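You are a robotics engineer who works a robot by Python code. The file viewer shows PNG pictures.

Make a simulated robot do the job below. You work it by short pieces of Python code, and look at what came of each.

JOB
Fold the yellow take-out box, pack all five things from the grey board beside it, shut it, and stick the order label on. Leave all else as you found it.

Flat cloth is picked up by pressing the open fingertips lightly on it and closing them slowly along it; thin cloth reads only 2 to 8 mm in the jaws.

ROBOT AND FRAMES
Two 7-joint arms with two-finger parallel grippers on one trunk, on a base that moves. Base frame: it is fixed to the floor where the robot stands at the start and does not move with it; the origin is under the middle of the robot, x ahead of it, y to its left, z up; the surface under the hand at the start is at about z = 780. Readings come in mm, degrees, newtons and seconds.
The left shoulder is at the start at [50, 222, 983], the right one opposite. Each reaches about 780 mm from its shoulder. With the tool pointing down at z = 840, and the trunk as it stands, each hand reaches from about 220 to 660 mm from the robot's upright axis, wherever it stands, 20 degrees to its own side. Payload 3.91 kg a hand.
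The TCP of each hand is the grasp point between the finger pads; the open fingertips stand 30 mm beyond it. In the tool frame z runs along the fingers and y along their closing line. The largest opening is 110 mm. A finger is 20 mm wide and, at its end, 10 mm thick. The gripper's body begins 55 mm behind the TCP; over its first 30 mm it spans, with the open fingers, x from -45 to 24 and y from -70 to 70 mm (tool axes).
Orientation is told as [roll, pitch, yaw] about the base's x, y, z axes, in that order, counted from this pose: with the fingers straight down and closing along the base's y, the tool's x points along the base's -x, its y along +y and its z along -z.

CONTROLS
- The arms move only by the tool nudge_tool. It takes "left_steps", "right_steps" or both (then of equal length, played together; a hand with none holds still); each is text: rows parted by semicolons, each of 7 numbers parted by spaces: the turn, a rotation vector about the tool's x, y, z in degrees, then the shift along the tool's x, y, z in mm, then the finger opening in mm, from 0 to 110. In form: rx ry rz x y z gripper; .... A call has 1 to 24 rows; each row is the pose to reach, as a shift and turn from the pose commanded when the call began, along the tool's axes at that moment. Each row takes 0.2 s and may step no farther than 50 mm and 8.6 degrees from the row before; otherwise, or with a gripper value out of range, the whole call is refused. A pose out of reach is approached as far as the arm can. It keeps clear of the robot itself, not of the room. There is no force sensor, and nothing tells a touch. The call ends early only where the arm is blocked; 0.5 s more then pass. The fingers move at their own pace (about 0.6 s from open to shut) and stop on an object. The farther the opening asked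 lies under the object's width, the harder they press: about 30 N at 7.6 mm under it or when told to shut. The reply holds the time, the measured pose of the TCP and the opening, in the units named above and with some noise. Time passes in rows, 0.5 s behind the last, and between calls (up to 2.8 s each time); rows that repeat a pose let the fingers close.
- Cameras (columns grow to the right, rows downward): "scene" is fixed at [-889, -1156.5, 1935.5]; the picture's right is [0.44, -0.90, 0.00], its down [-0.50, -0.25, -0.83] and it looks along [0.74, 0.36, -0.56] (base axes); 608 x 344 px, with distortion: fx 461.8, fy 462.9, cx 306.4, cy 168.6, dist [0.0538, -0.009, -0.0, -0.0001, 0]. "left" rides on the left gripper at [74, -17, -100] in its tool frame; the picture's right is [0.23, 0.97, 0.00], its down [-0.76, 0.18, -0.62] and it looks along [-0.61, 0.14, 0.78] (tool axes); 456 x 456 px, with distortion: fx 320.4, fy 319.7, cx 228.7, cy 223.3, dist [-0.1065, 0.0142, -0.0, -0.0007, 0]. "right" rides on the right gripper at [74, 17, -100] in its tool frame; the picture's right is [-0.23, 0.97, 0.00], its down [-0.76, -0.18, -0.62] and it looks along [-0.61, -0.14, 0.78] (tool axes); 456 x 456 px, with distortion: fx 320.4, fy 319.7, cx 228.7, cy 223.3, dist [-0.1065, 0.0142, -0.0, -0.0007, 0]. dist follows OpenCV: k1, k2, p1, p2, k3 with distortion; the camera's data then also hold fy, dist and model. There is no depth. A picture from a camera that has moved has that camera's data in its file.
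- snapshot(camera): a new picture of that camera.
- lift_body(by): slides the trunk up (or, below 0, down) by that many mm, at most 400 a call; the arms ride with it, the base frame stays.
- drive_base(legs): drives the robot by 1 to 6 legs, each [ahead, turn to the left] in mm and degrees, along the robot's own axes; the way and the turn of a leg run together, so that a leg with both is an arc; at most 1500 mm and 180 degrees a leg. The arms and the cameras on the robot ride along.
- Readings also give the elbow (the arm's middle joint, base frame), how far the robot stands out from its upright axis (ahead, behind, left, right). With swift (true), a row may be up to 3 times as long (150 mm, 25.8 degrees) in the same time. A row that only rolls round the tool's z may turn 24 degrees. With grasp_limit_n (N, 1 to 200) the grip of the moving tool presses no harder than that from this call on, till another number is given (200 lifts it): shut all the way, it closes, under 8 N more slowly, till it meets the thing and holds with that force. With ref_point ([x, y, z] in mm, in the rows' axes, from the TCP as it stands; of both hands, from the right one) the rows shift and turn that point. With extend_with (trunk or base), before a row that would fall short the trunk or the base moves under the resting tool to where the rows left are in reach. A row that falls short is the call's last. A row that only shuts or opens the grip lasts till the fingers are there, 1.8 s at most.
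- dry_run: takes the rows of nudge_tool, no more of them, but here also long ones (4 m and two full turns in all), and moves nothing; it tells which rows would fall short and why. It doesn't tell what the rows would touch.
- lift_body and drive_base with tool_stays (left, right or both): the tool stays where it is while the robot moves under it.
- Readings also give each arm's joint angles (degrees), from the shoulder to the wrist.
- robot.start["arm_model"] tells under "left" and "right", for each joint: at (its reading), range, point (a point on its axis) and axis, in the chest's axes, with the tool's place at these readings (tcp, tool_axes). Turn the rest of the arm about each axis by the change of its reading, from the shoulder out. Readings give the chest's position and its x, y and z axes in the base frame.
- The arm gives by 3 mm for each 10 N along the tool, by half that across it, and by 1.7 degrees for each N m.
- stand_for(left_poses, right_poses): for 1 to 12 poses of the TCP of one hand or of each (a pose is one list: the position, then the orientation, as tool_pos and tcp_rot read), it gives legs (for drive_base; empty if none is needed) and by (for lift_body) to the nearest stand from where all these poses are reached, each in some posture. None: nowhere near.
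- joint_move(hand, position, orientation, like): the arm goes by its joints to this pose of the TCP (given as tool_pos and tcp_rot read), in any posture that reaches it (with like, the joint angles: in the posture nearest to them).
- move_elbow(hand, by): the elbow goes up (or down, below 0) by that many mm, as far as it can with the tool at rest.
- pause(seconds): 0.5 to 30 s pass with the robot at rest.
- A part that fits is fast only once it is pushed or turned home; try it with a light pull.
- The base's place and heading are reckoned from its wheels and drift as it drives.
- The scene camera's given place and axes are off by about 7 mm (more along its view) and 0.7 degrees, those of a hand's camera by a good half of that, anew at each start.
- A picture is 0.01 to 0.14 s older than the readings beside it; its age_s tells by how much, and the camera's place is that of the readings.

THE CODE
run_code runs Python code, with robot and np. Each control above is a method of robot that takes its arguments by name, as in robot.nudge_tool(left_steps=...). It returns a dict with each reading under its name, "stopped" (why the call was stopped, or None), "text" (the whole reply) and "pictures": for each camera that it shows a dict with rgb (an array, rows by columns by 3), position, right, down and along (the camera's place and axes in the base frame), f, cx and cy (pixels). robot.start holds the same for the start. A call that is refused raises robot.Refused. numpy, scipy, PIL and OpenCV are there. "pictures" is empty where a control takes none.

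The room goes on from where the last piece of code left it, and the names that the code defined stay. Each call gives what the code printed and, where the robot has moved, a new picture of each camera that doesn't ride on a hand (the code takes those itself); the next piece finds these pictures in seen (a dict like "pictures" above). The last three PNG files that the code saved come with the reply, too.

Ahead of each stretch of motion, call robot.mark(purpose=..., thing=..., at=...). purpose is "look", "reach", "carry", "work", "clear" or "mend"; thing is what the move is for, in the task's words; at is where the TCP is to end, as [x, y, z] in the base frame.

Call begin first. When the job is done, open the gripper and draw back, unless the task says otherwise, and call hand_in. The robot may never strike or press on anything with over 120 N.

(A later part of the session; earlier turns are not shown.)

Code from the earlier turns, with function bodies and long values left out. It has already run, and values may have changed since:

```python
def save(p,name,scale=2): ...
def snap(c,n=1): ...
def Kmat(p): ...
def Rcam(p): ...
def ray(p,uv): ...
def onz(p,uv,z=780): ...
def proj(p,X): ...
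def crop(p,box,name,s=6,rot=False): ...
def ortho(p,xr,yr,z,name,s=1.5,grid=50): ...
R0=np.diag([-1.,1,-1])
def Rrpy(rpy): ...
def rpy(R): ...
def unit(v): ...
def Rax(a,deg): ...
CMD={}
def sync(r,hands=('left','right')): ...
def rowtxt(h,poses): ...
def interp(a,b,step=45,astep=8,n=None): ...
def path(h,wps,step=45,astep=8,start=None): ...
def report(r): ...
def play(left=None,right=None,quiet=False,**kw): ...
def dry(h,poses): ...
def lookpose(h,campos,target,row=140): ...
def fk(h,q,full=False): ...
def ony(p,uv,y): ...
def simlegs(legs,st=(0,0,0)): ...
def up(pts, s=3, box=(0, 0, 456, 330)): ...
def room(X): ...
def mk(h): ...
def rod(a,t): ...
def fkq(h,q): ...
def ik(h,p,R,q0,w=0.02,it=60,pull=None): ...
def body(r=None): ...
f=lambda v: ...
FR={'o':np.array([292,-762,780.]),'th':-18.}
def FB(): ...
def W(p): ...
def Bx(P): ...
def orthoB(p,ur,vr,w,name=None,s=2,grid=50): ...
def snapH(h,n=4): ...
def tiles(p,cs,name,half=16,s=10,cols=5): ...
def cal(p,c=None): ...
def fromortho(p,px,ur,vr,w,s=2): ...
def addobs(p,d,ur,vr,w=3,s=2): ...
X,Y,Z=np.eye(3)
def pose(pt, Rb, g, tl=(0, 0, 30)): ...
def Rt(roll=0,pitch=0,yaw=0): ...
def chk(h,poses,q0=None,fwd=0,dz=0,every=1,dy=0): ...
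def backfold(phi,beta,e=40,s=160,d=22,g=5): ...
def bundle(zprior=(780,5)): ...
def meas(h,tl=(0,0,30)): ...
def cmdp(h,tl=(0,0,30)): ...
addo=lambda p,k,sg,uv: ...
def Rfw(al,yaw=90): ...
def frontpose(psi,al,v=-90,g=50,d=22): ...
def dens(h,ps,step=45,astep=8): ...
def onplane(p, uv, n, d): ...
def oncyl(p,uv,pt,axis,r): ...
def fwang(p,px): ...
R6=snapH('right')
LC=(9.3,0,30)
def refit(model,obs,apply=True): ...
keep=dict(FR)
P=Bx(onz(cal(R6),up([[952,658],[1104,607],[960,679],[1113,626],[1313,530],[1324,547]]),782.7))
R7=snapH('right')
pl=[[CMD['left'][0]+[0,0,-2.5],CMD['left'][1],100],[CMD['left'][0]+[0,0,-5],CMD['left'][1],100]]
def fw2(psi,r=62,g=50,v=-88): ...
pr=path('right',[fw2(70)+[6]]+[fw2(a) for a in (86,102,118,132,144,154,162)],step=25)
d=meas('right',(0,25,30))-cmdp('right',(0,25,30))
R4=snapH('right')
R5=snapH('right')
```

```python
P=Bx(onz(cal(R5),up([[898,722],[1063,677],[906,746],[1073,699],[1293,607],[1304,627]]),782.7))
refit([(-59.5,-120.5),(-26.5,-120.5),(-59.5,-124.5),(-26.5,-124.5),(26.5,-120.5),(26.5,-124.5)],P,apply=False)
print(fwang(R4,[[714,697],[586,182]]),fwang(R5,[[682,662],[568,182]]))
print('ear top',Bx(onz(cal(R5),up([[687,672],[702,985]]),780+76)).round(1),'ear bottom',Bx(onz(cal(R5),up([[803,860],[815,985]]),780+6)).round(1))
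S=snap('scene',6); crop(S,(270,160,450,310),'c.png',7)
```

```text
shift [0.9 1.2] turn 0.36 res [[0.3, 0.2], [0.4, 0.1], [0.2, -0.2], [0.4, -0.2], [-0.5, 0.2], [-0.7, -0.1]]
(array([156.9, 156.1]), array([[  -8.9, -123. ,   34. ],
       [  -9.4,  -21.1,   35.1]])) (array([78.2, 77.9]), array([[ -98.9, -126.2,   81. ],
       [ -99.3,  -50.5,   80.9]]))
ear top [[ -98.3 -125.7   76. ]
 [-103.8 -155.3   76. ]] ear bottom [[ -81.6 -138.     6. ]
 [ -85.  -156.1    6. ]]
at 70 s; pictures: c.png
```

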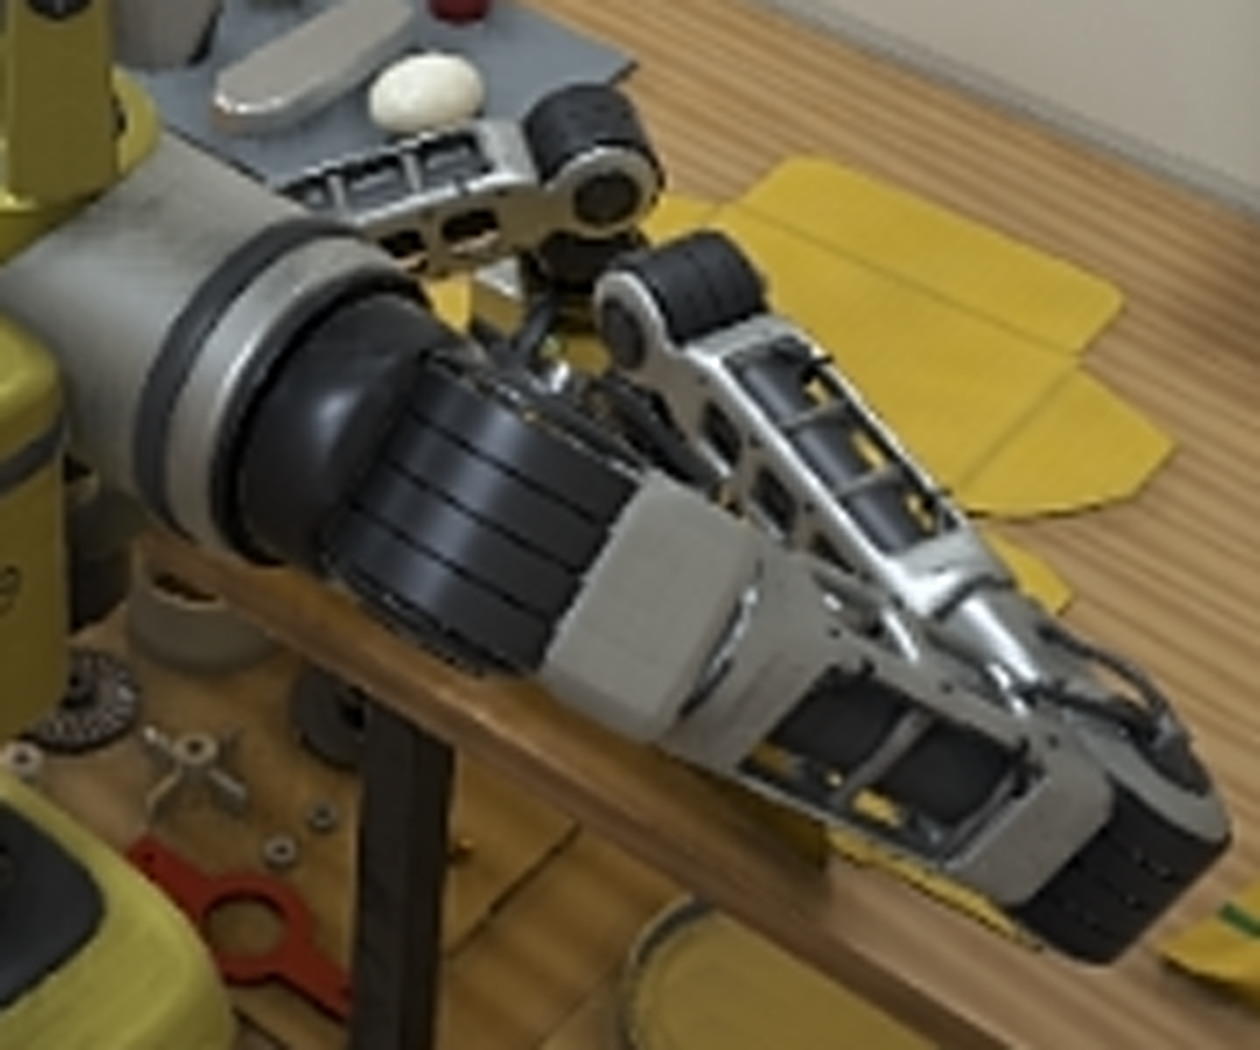

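```python
refit([(-59.5,-120.5),(-26.5,-120.5),(-59.5,-124.5),(-26.5,-124.5),(26.5,-120.5),(26.5,-124.5)],P)
def holdF(psi,g=0,v=-25,r=42,dz=0,du=0,roll=0):
    p=np.radians(psi); Rr=Rax(X,roll)
    pt=np.array([-81.3+du,v,1.5+dz])+Rr@np.array([-r*np.cos(p),0,r*np.sin(p)])
    return pose(pt,Rr@Rfw(90-psi),g)
def Rside(el,az,s=1): return Rax(Z,s*az)@Rax(X,-s*(90-el))@R0   # s=1: left hand pointing right
def pushB(th,s,v,el,az,off=12):
    t=np.radians(th); return pose([82+s*np.cos(t)+off*np.sin(t),v,1.5+s*np.sin(t)-off*np.cos(t)],Rside(el,az),0)
entry=pose([200,215,16],Rside(43,22),0)
pl=path('left',[pose([48,55,45],Rt(0,-4),90),pose([130,170,60],Rside(65,15),30),pose([195,222,30],Rside(45,22),0)])
chk('left',pl,every=2)
PB=[pushB(*a) for a in ((14,120,135,43,22),(30,120,133,40,18),(45,116,125,37,12),(60,110,112,35,5),(75,104,102,35,0),(90,99,97,37,-5),(105,97,97,41,-10),(120,97,97,45,-15),(135,97,97,48,-18),(148,97,97,50,-20))]
print('push'); chk('left',[entry]*2+PB)
print('right'); chk('right',path('right',[holdF(76,40),holdF(80,0,dz=80,du=10,roll=8),holdF(100,0),holdF(60,0)]),every=2)
```

```text
shift [0.9 1.2] turn 0.36 res [[0.3, 0.2], [0.4, 0.1], [0.2, -0.2], [0.4, -0.2], [-0.5, 0.2], [-0.7, -0.1]]
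{'o': array([ 321.06075734, -775.85653104,  780.        ]), 'th': np.float64(-12.814451895825975)}
0 [  32.   -3.  -34.   82.   14. -107.   38.] err 0.0 0.0 elb [ 221.  197. -243.]
2 [  31.   -1.  -22.   87.   15. -110.   34.] err 0.0 0.0 elb [ 218.  207. -246.]
4 [  32.    4.   -9.   84.   26. -105.   30.] err 0.0 0.0 elb [ 223.  241. -242.]
6 [ 34.  10.   0.  73.  38. -95.  24.] err 0.0 0.0 elb [ 230.  272. -232.]
8 [ 39.  13.   7.  53.  49. -83.  11.] err 0.0 0.0 elb [ 246.  292. -214.]
push
0 [ 40.  14.   5.  47.  54. -79.   8.] err 0.0 0.0 elb [ 249.  294. -210.]
1 [ 40.  13.   6.  47.  53. -79.   8.] err 0.0 0.0 elb [ 250.  293. -210.]
2 [ 38.   6.   2.  52.  48. -75.  15.] err 0.0 0.0 elb [ 249.  254. -220.]
3 [ 38.   7.   2.  57.  52. -81.  15.] err 0.0 0.0 elb [ 247.  259. -221.]
4 [ 37.   8.   2.  61.  56. -87.  14.] err 0.0 0.0 elb [ 244.  262. -223.]
5 [ 36.   8.   1.  65.  60. -93.  12.] err 0.0 0.0 elb [ 241.  262. -225.]
6 [ 34.   8.  -1.  70.  63. -97.  13.] err 0.0 0.0 elb [ 233.  263. -232.]
7 [  32.    9.   -3.   75.   64. -100.   14.] err 0.0 0.0 elb [ 225.  267. -238.]
8 [  31.   10.   -7.   80.   64. -103.   15.] err 0.0 0.0 elb [ 218.  274. -241.]
9 [  29.   12.  -11.   85.   64. -106.   15.] err 0.0 0.0 elb [ 210.  280. -245.]
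10 [  27.   13.  -14.   89.   63. -106.   15.] err 0.0 0.0 elb [ 198.  287. -251.]
11 [  24.   15.  -16.   91.   63. -105.   14.] err 0.0 0.0 elb [ 187.  293. -255.]
right
0 [  40.   29.  -68.  121.   43. -103.  -18.] err 0.0 0.0 elb [ 229. -350. -202.]
2 [  37.   23.  -61.  125.   37. -108.  -19.] err 0.0 0.0 elb [ 225. -324. -220.]
4 [  39.   21.  -55.  119.   48. -112.  -22.] err 0.0 0.0 elb [ 237. -312. -214.]
6 [  40.   16.  -59.  101.   53. -112.  -27.] err 0.0 0.0 elb [ 246. -286. -215.]
8 [  34.   19.  -62.  116.   36. -108.  -23.] err 0.0 0.0 elb [ 216. -305. -233.]
10 [  27.   23.  -68.  126.   14. -104.  -20.] err 0.0 0.0 elb [ 183. -321. -249.]
11 [  22.   24.  -72.  129.    0. -101.  -20.] err 0.0 0.0 elb [ 161. -327. -257.]
at 70 s; pictures: none, as the robot has not moved
```

```python
pl=path('left',[pose([48,50,30],Rt(0,-3),95),pose([125,165,55],Rside(66,15),30),pose([190,222,30],Rside(45,22),0)])
pr=[CMD['right']]*2+path('right',[holdF(76,36)+[16]])
pr+=path('right',[holdF(76,0)],start=pr[-1])
a=dry('left',pl)
robot.mark(purpose='reach',thing='front wall and lid flap of the yellow box',at=pr[-1][0].tolist())
play(left=pl,right=pr)
L4=snapH('left'); R4=snapH('right'); crop(R4,(0,0,456,330),'r.png',3,rot=True); crop(L4,(0,0,456,330),'l.png',3,rot=True)
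```

```text
every row is in reach
left [551.3, -581.1, 831.3] [-45.3, 0.0, 9.4] open 0.4 err [-0.9 -0.5  0.1] 0.4 q [36.5, 14.0, 6.0, 56.5, 51.5, -83.6, 12.9] elb [238.2, -425.1, 960.3]
right [218.4, -779.5, 852.2] [-14.3, -0.1, 77.2] open 2.5 err [-0.9 -1.2  0.8] 0.3 q [43.2, 25.3, -77.1, 122.6, 34.6, -101.1, -9.7] elb [63.8, -1028.8, 982.4]
t 72.6 stopped None chest [-72.2, -643.0, 1181.9] base [-73.3, -638.1, -17.1]
at 73 s; pictures: scene, r.png, l.png
```

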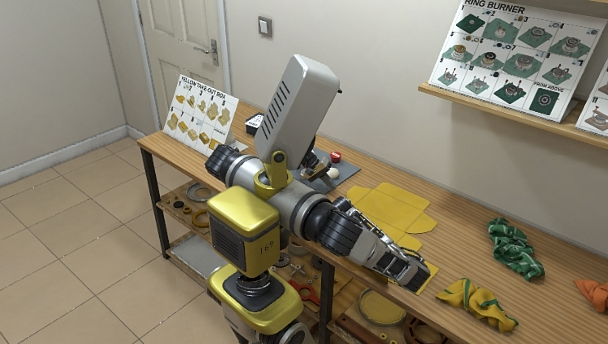

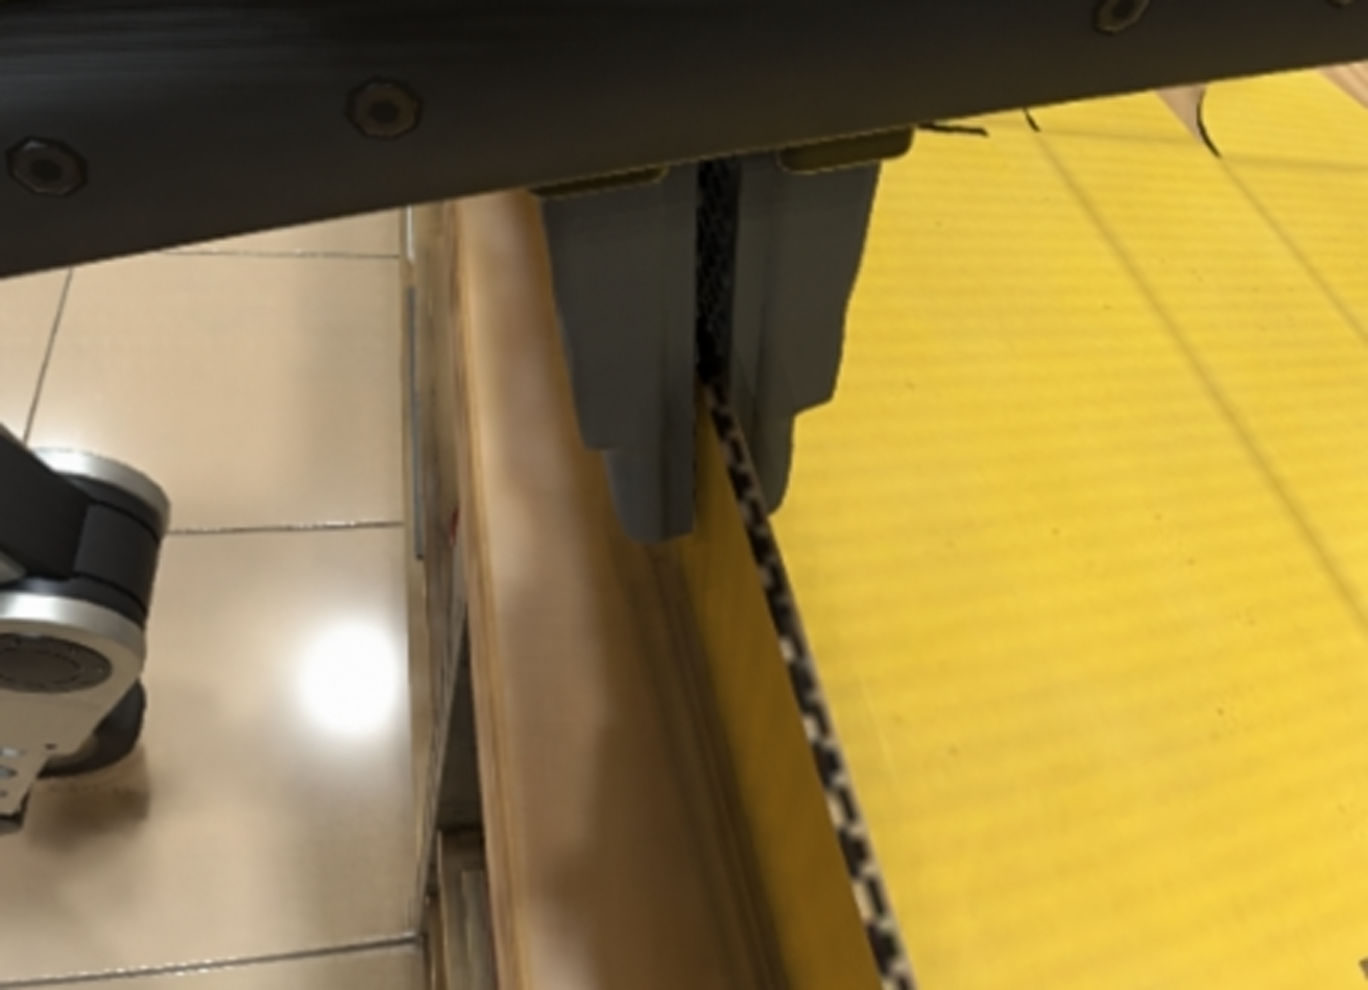

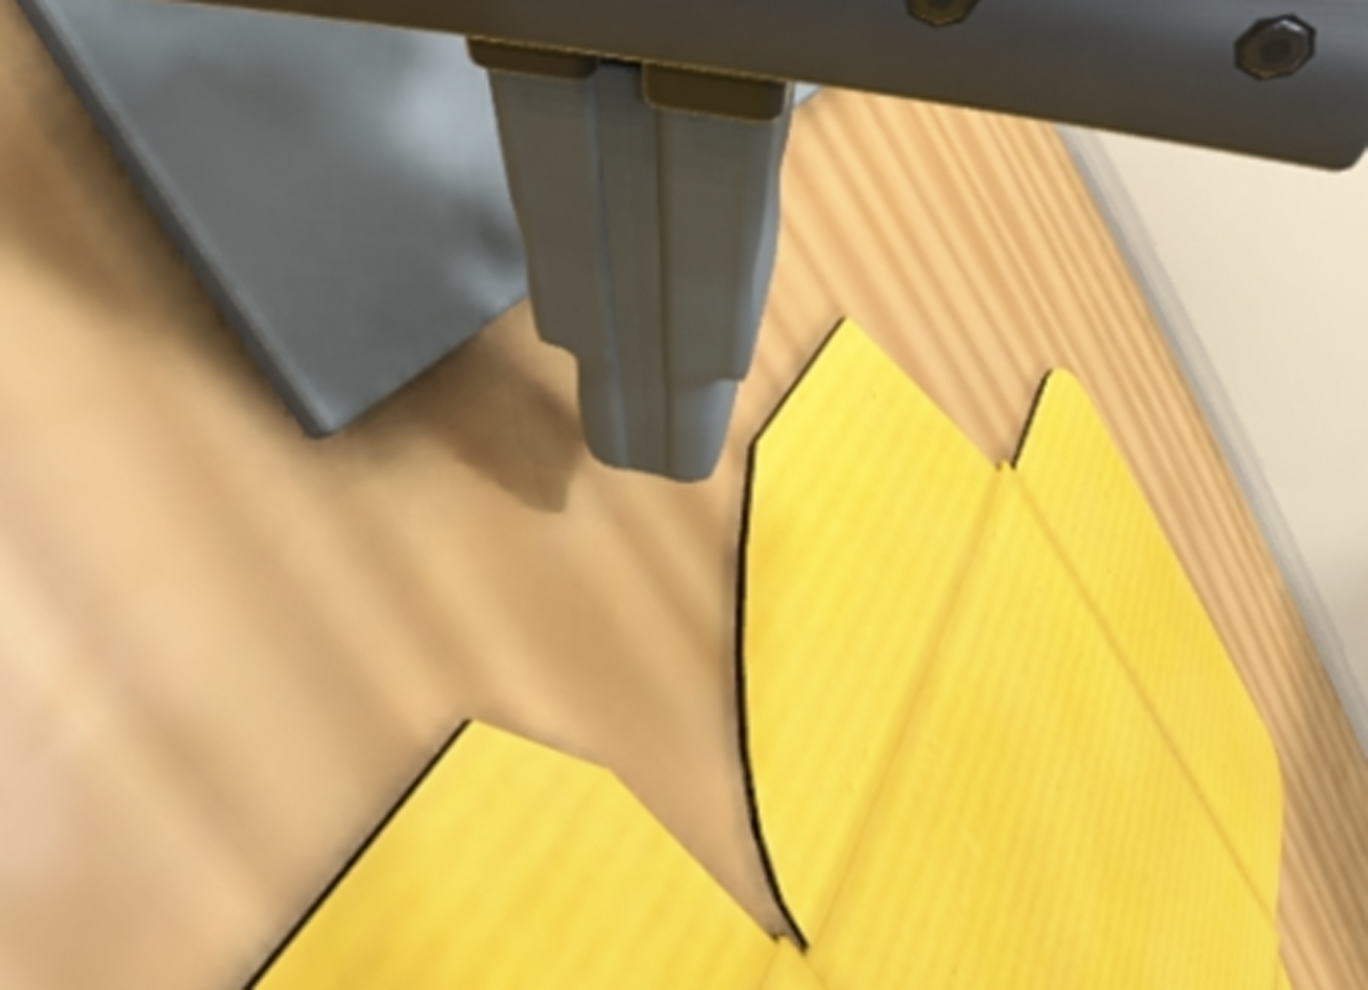

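```python
print(Bx(onz(cal(L4),up([[755,442],[846,317],[1003,463],[469,718],[608,768]]),782.7)).round(1), 'board',Bx(onz(cal(L4),up([[318,428]]),786)).round(1))
pr=path('right',[holdF(76,0,dz=15,du=0,roll=1)+[15],holdF(79,0,dz=70,du=7,roll=8)+[20]])
robot.mark(purpose='work',thing='yellow box blank, lifted by its front wall',at=pr[-1][0].tolist())
play(right=pr)
L5=snapH('left'); R4=snapH('right'); crop(R4,(0,0,456,330),'r.png',3,rot=True); crop(L5,(0,0,456,330),'l.png',3,rot=True)
```

```text
[[235.4 188.6   2.7]
 [291.9 188.1   2.7]
 [322.6 115.5   2.7]
 [147.2 200.4   2.7]
 [159.9 175.1   2.7]] board [[155.5 248.8   6. ]]
left [551.1, -581.3, 831.1] [-45.2, 0.0, 9.4] open 0.4 err [-1.1 -0.7 -0.1] 0.3 q [36.4, 13.9, 6.0, 56.7, 51.4, -83.6, 13.1] elb [238.2, -425.1, 960.3]
right [225.7, -789.5, 921.7] [-11.2, -7.9, 77.1] open 2.5 err [-1.8  0.8  0.2] 0.2 q [46.9, 28.9, -64.6, 128.5, 50.2, -102.9, -11.4] elb [66.2, -1047.9, 1002.5]
t 74.7 stopped None chest [-72.1, -643.1, 1181.9] base [-73.3, -638.1, -17.1]
at 75 s; pictures: scene, r.png, l.png
```

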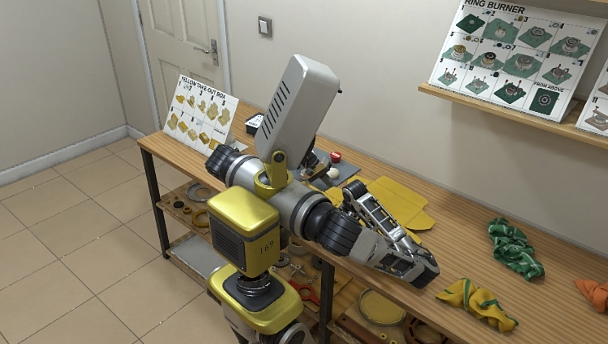

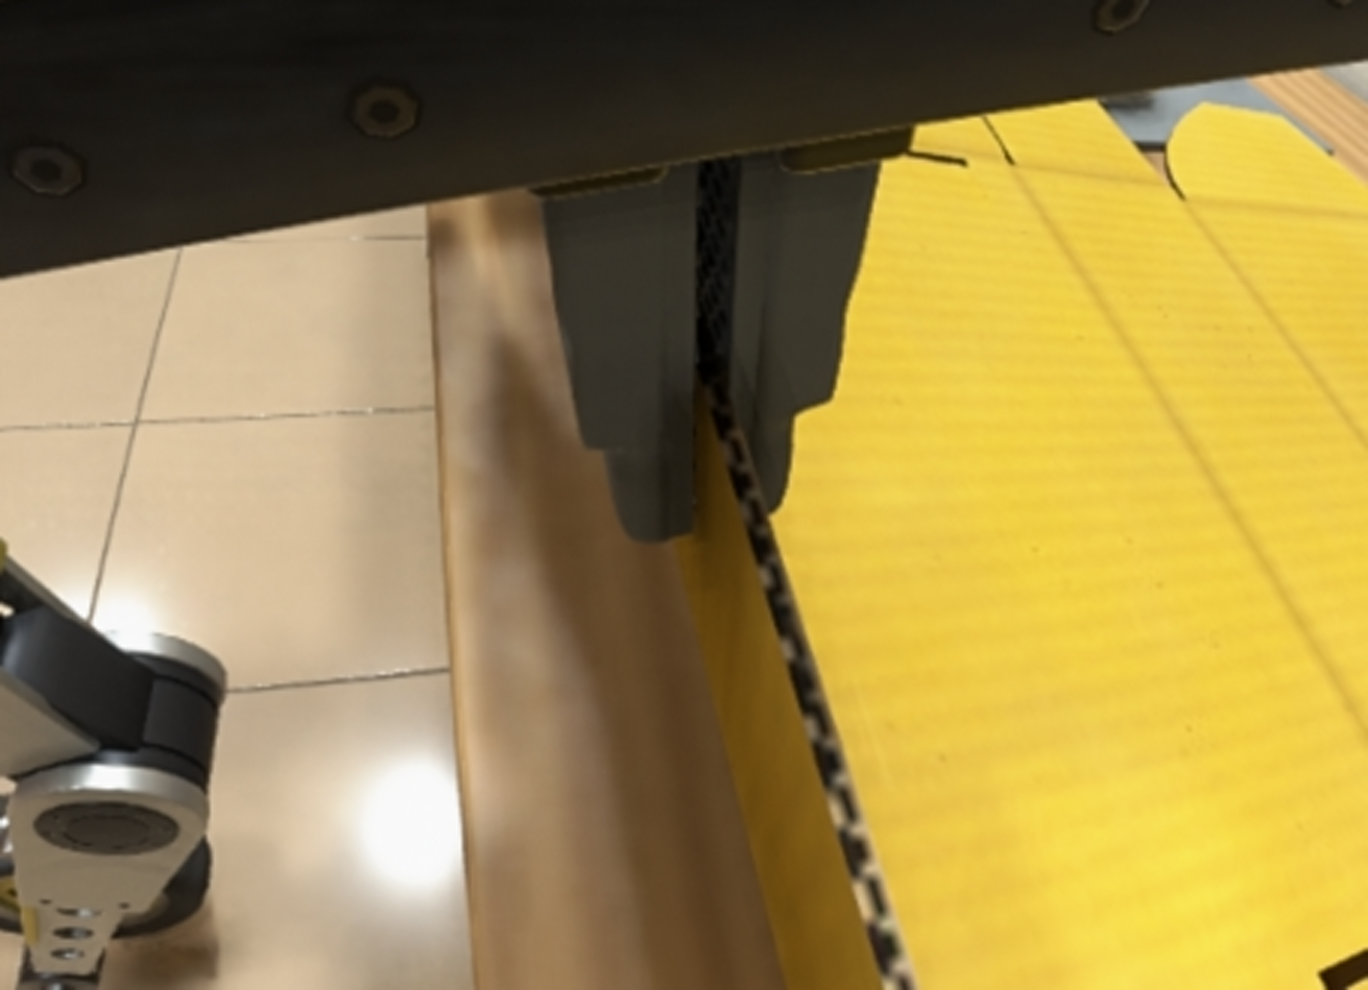

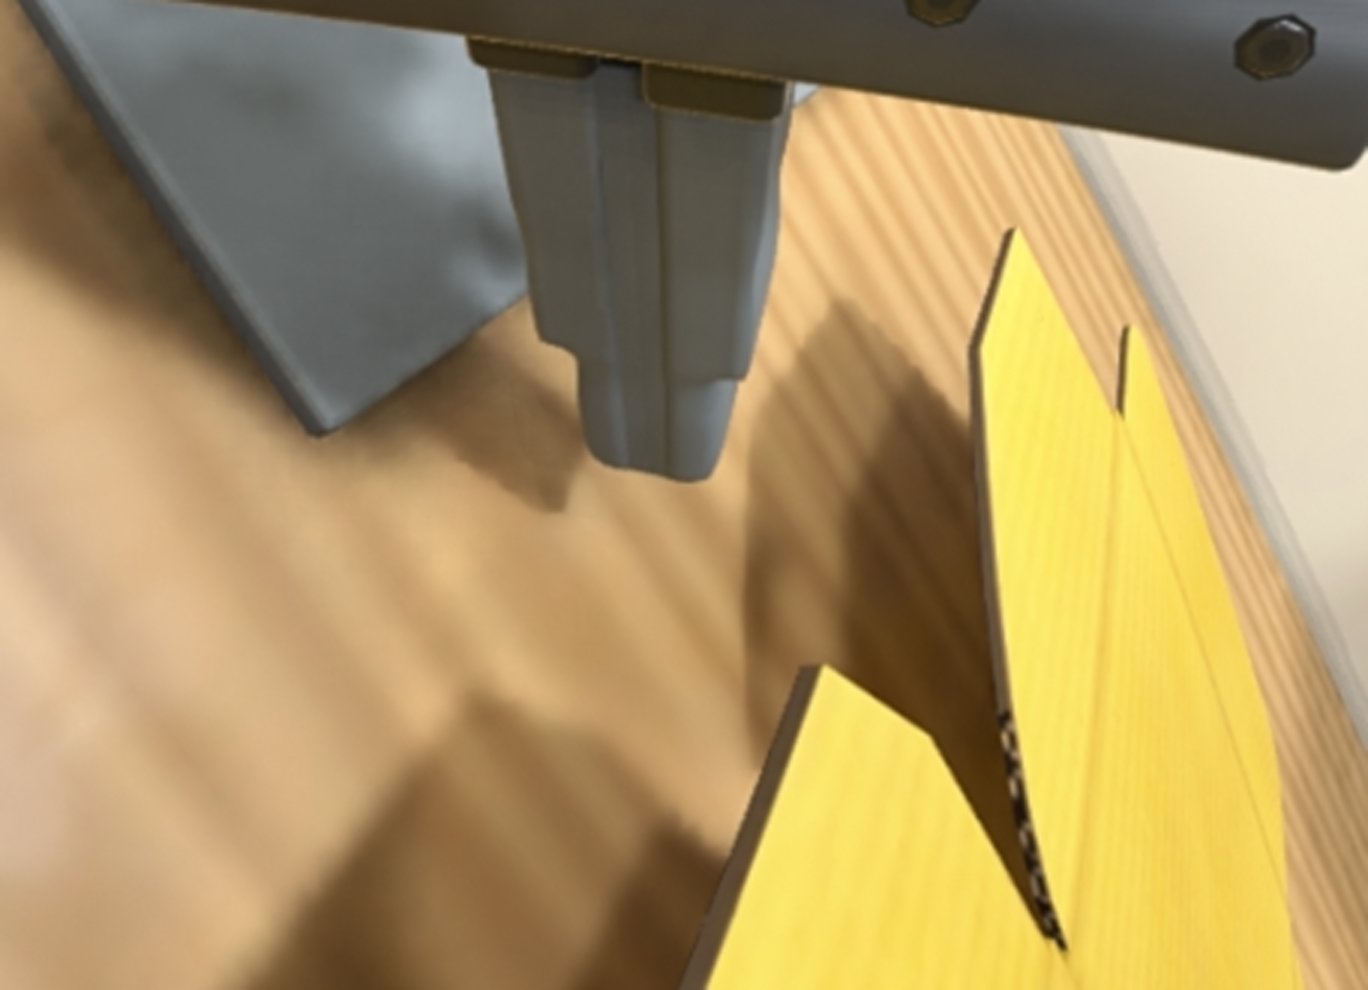

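```python
def tri(*obs):
    A=np.zeros((3,3)); b=np.zeros(3); L=[]
    for p,uv in obs:
        c=cal(p) if 'hand' in p else p; d=ray(c,uv)[0]; o=np.asarray(c['position'],float); M=np.eye(3)-np.outer(d,d); A+=M; b+=M@o; L.append((M,o))
    P=np.linalg.solve(A,b); return np.r_[Bx(P),max(np.linalg.norm(M@(P-o)) for M,o in L)].round(1)
for a,b in (((980,347),(1204,103)),((1016,228),(1280,115)),((1065,948),(1185,200)),((825,664),(1097,100))):
    print(tri((L5,up([a])),(R4,up([b]))))
```

```text
[235.7 192.4  57.3   2.2]
[289.6 193.2  52.3   2.4]
[169.2 120.   53.    2.4]
[166.2 188.   55.8   2.1]
at 75 s; pictures: none, as the robot has not moved
```

```python
pl=path('left',[pose([200,190,22],Rside(43,22),0),pose([203,138,30],Rside(42,20),0)],step=28)
n0=len(pl)
pr=[CMD['right']]*n0+path('right',[holdF(88,0,dz=25,du=3,roll=3)+[20],holdF(98,0,dz=-1)+[14]])
pl+=interp(pl[-1],pushB(26,122,135,40,19),n=len(pr)-n0)
pl+=path('left',[pushB(*a) for a in ((36,121,132,38,16),(48,117,124,37,11),(60,111,112,35,5))],step=25,start=pl[-1])
robot.mark(purpose='work',thing='back wall of the yellow box',at=pl[-1][0].tolist())
play(left=pl,right=pr)
L5=snapH('left'); R4=snapH('right'); crop(R4,(0,0,456,330),'r.png',3,rot=True); crop(L5,(0,0,456,330),'l.png',3,rot=True)
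```

```text
left [498.8, -669.5, 894.9] [-54.8, -1.0, -7.2] open 0.4 err [5.3 5.6 6.1] 1.2 q [36.9, 7.3, 3.5, 65.8, 58.6, -94.2, 11.8] elb [235.2, -463.3, 957.9]
right [242.3, -785.9, 851.6] [9.5, -0.3, 76.5] open 3.5 err [-3.7 -1.5 -0.2] 1.7 q [50.4, 21.6, -71.3, 103.4, 63.8, -102.3, -19.1] elb [96.1, -1020.0, 1005.2]
t 77.9 stopped None chest [-71.5, -641.8, 1181.1] base [-73.3, -638.1, -17.1]
at 78 s; pictures: scene, r.png, l.png
```

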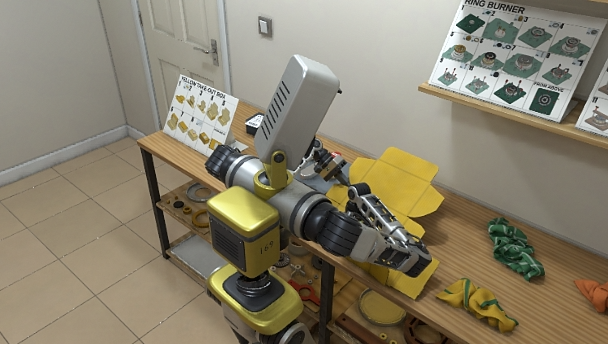

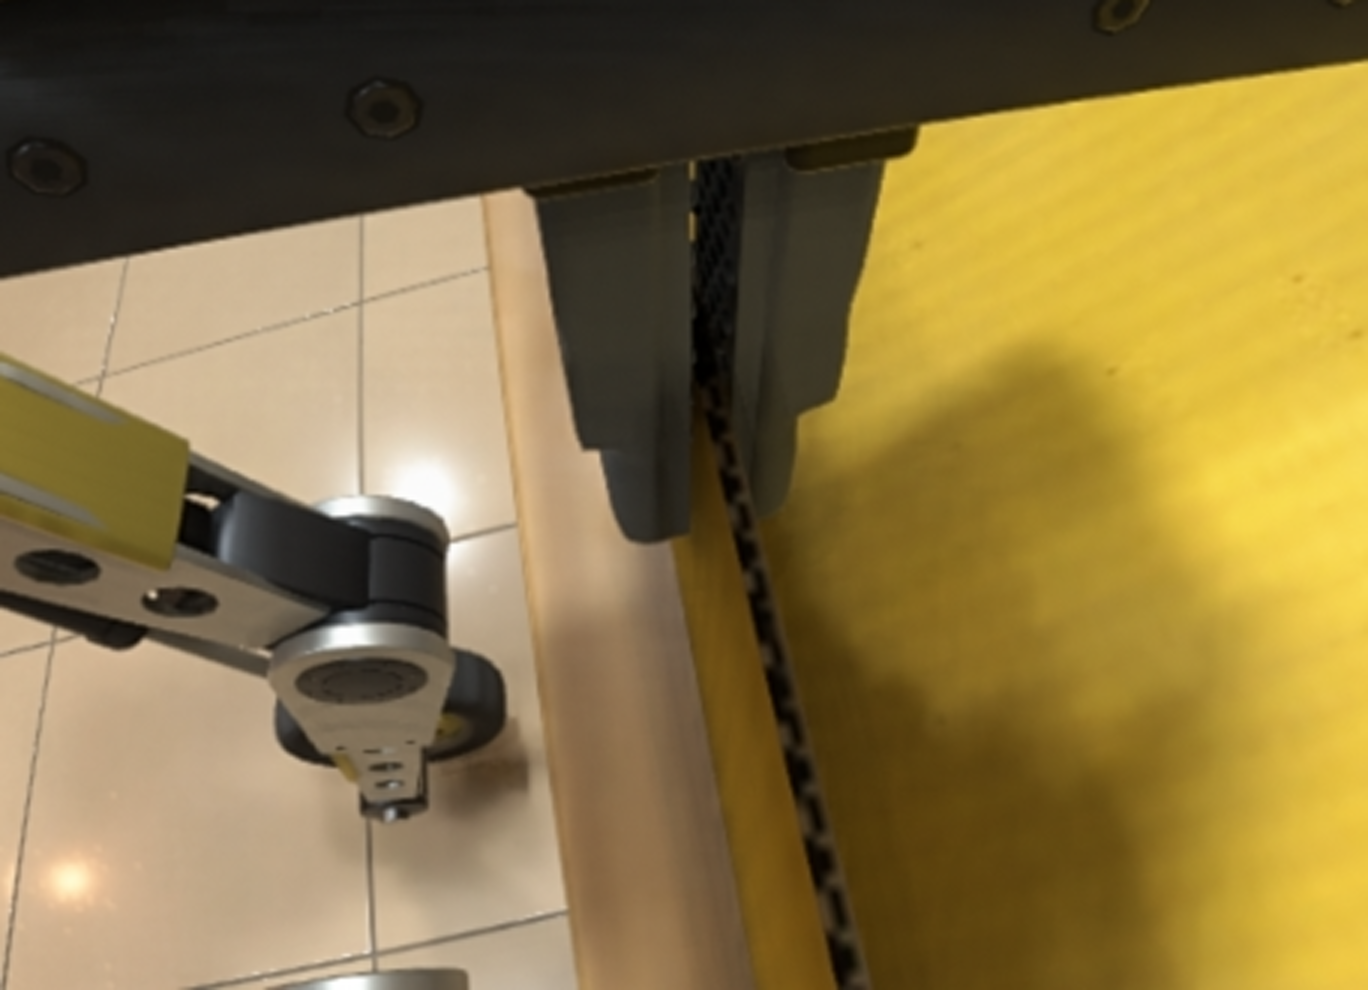

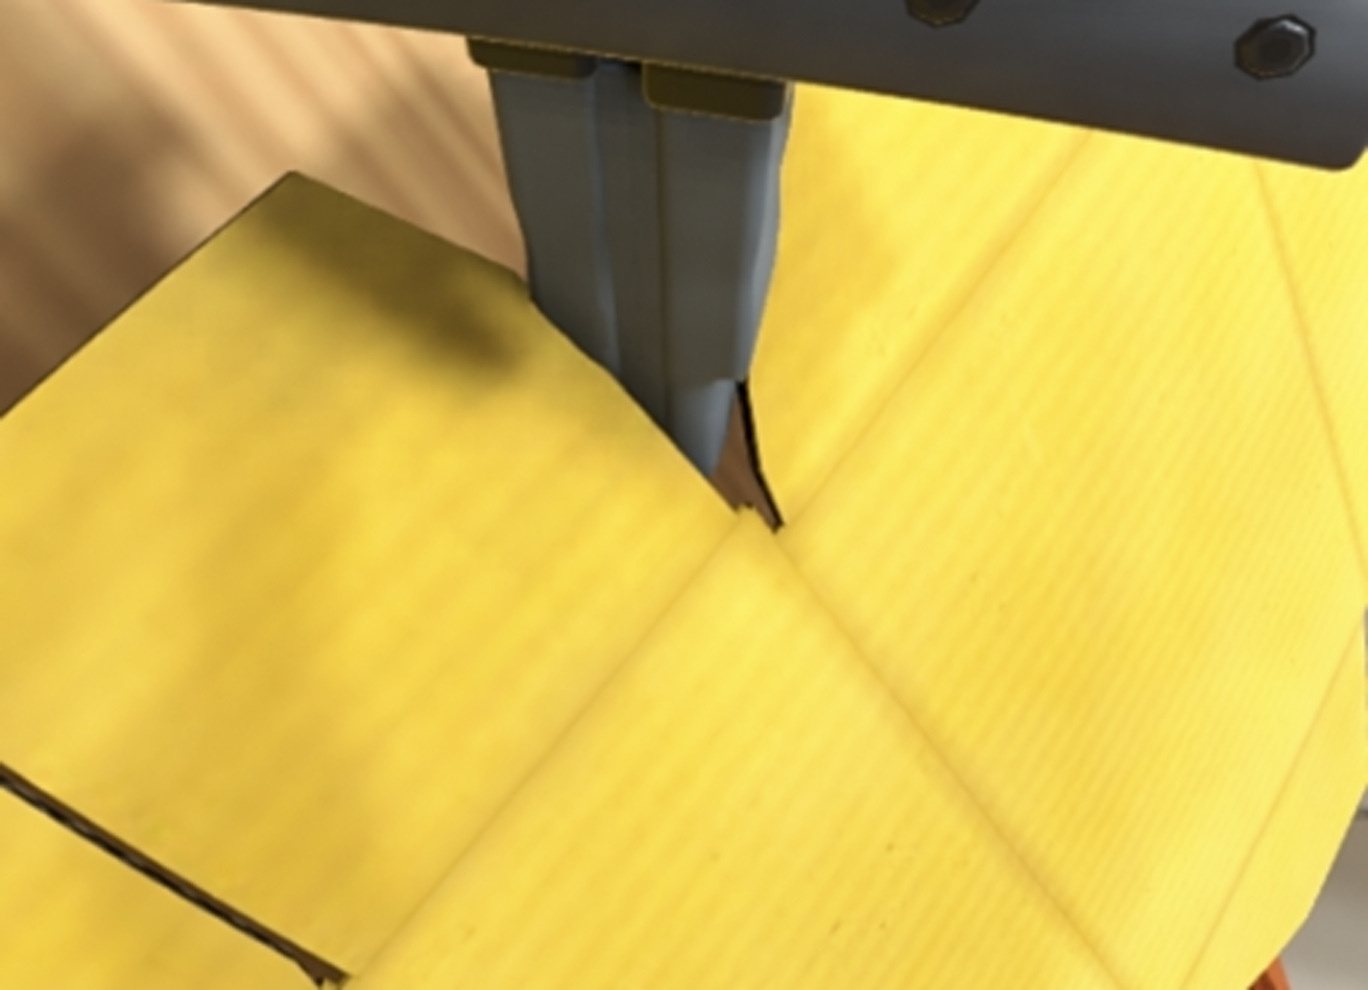

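```python
p0,Rl,_=CMD['left']
pl=path('left',[[p0-Rl[:,2]*14,Rl,0,14],[p0-Rl[:,2]*70,Rl,0,28],pose([182,225,105],Rside(38,12),0),pose([200,232,45],Rside(40,20),0)+[30]])
pr=[CMD['right']]*2+path('right',[holdF(86,0,dz=20,du=2,roll=2)+[12],holdF(79,0,dz=70,du=7,roll=8)+[14]])
robot.mark(purpose='mend',thing='back wall of the yellow box',at=pl[-1][0].tolist())
play(left=pl,right=pr)
L5=snapH('left'); R4=snapH('right'); crop(R4,(0,0,456,330),'r.png',3,rot=True); crop(L5,(0,0,456,330),'l.png',3,rot=True)
```

```text
left [564.1, -570.1, 845.8] [-50.1, 0.0, 7.0] open 0.4 err [-0.6  1.1  1.5] 0.2 q [40.9, 15.8, 7.7, 48.8, 56.4, -85.2, 6.4] elb [257.2, -423.6, 979.6]
right [224.9, -790.2, 920.5] [-10.7, -7.8, 77.2] open 2.9 err [-2.6  0.1 -1. ] 0.4 q [51.0, 30.4, -68.3, 128.2, 53.0, -99.8, -9.3] elb [75.8, -1056.5, 1020.9]
t 80.2 stopped None chest [-71.2, -642.0, 1181.0] base [-73.3, -638.1, -17.1]
at 80 s; pictures: scene, r.png, l.png
```

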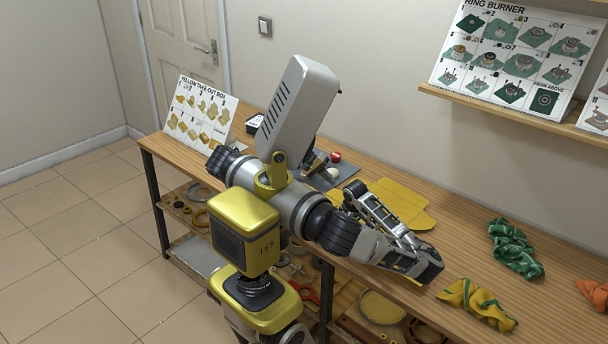

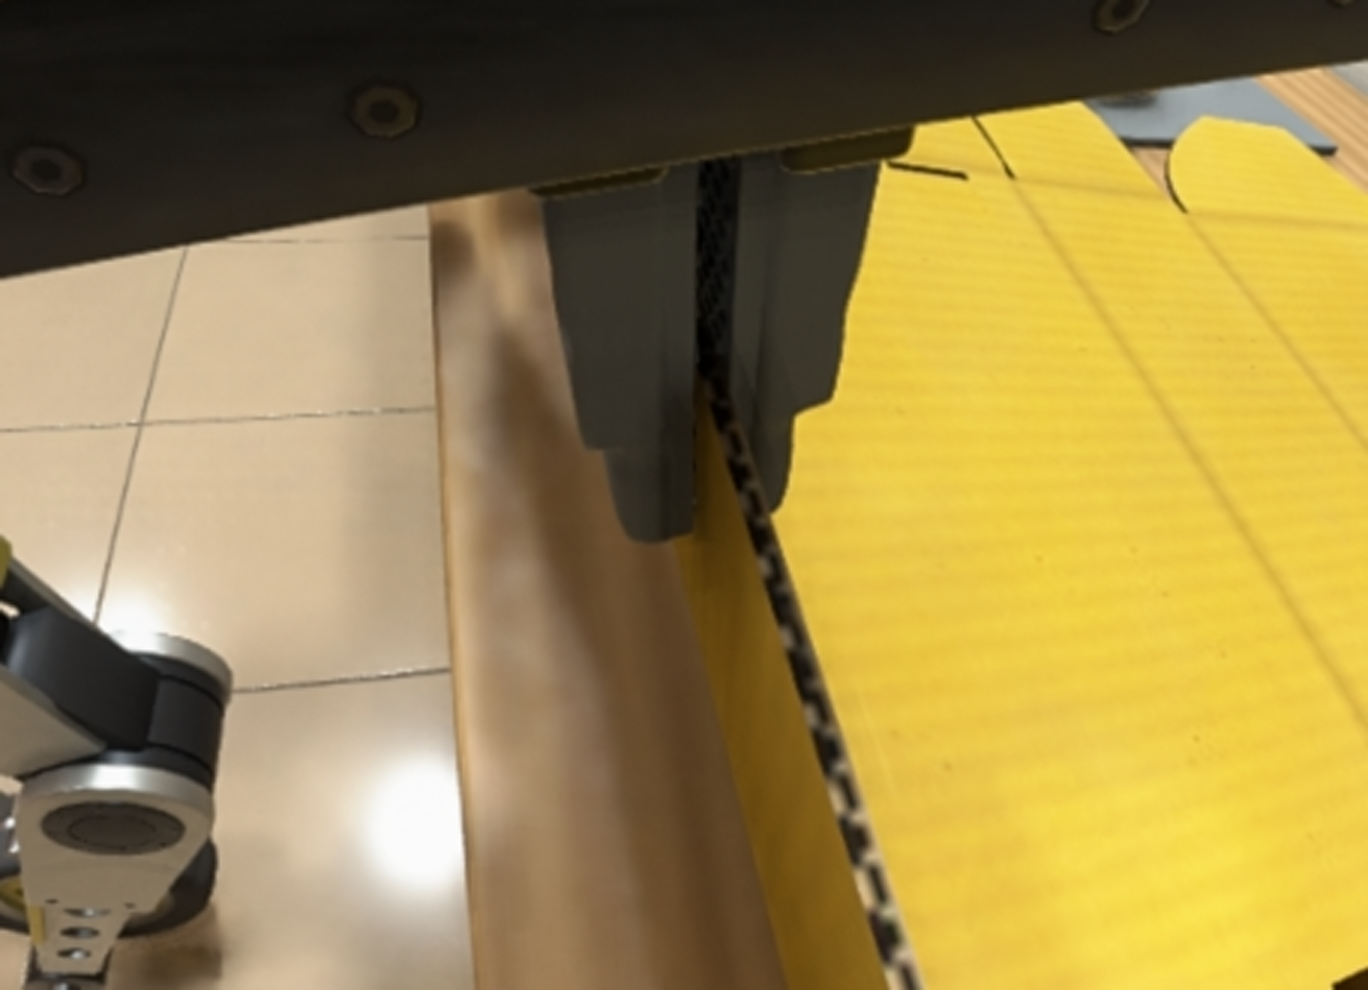

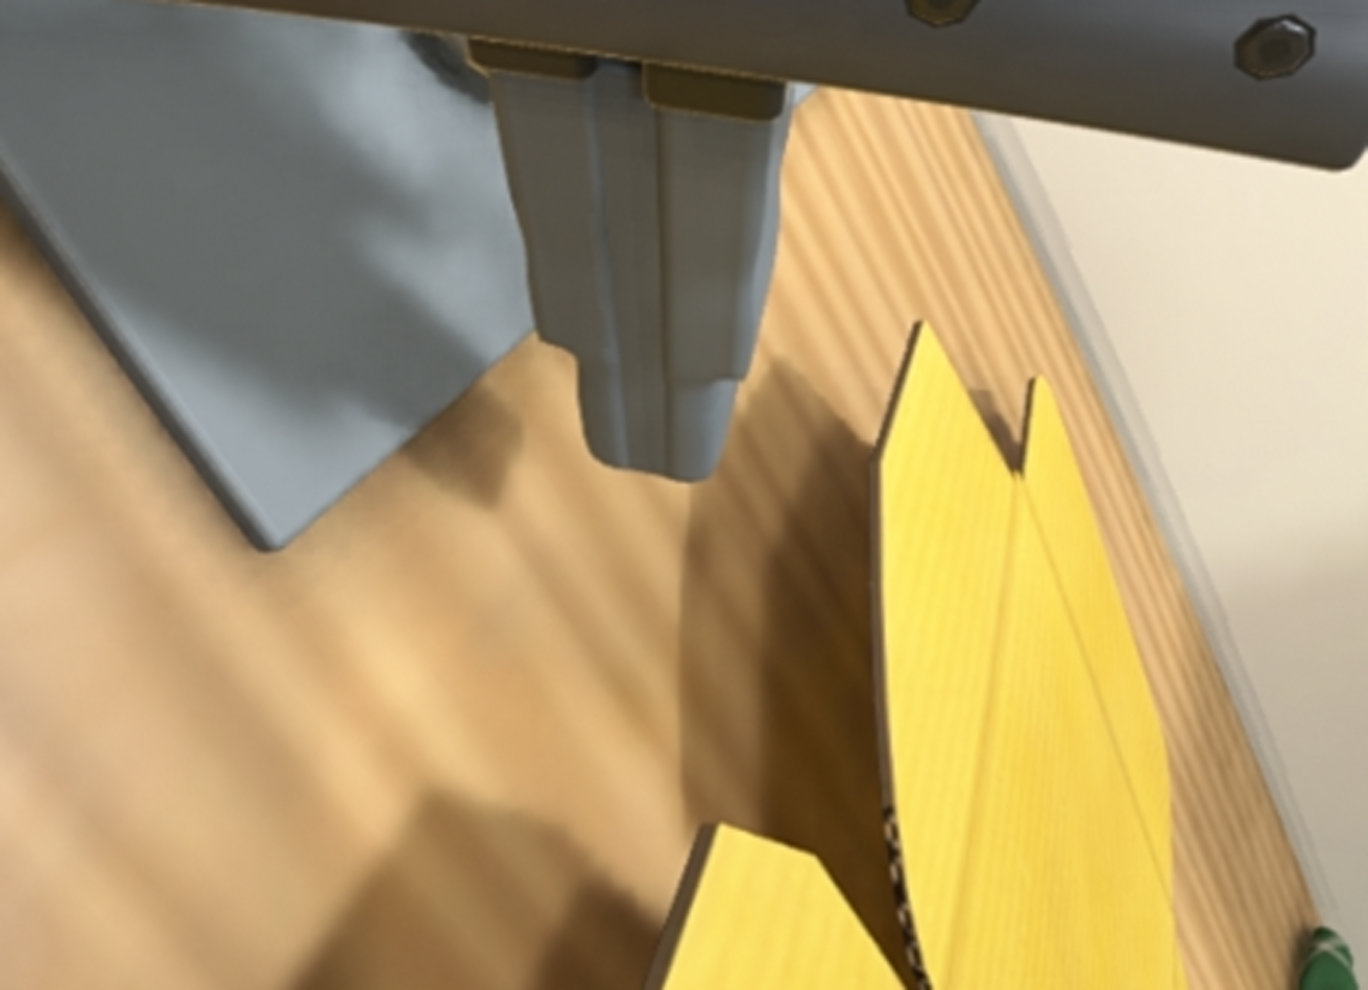

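```python
print(tri((L5,up([[882,458]])),(R4,up([[1208,117]]))),tri((L5,up([[925,321]])),(R4,up([[1285,127]]))))
pl=path('left',[pose([215,198,24],Rside(38,24),0),pose([224,138,28],Rside(34,24),0)],step=30)
n0=len(pl)
pr=[CMD['right']]*n0+path('right',[holdF(78,0,dz=25,du=3,roll=3)+[24],holdF(76,0,dz=1)+[13]])
pl+=interp(pl[-1],pose([224,136,32],Rside(33,24),0),n=len(pr)-n0)
chk('left',pl,every=3)
robot.mark(purpose='reach',thing='lid flap of the yellow box',at=pl[-1][0].tolist())
play(left=pl,right=pr)
L5=snapH('left'); R4=snapH('right'); crop(R4,(0,0,456,330),'r.png',3,rot=True); crop(L5,(0,0,456,330),'l.png',3,rot=True)
```

```text
[238.7 189.7  51.3   0.8] [292.4 190.1  46.7   0.6]
0 [ 40.  13.   8.  48.  55. -81.   7.] err 0.0 0.0 elb [ 252.  294. -207.]
3 [ 41.   6.   8.  44.  54. -72.   7.] err 0.0 0.0 elb [ 260.  254. -210.]
6 [ 41.   5.   8.  45.  55. -73.   7.] err 0.0 0.0 elb [ 259.  253. -211.]
7 [ 41.   5.   8.  45.  55. -73.   7.] err 0.0 0.0 elb [ 259.  253. -211.]
left [562.8, -668.1, 828.2] [-56.8, -0.1, 11.0] open 0.4 err [-2.   0.1 -0.1] 0.3 q [40.5, 5.6, 7.6, 45.8, 55.5, -72.6, 7.4] elb [246.1, -473.2, 969.4]
right [219.4, -779.1, 852.3] [-15.1, -0.8, 76.4] open 3.3 err [ 0.1 -0.8 -0.1] 1.6 q [46.5, 26.3, -80.4, 123.1, 36.0, -98.6, -6.3] elb [71.2, -1035.5, 993.4]
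t 82.3 stopped None chest [-71.3, -642.1, 1181.0] base [-73.3, -638.1, -17.1]
at 82 s; pictures: scene, r.png, l.png
```

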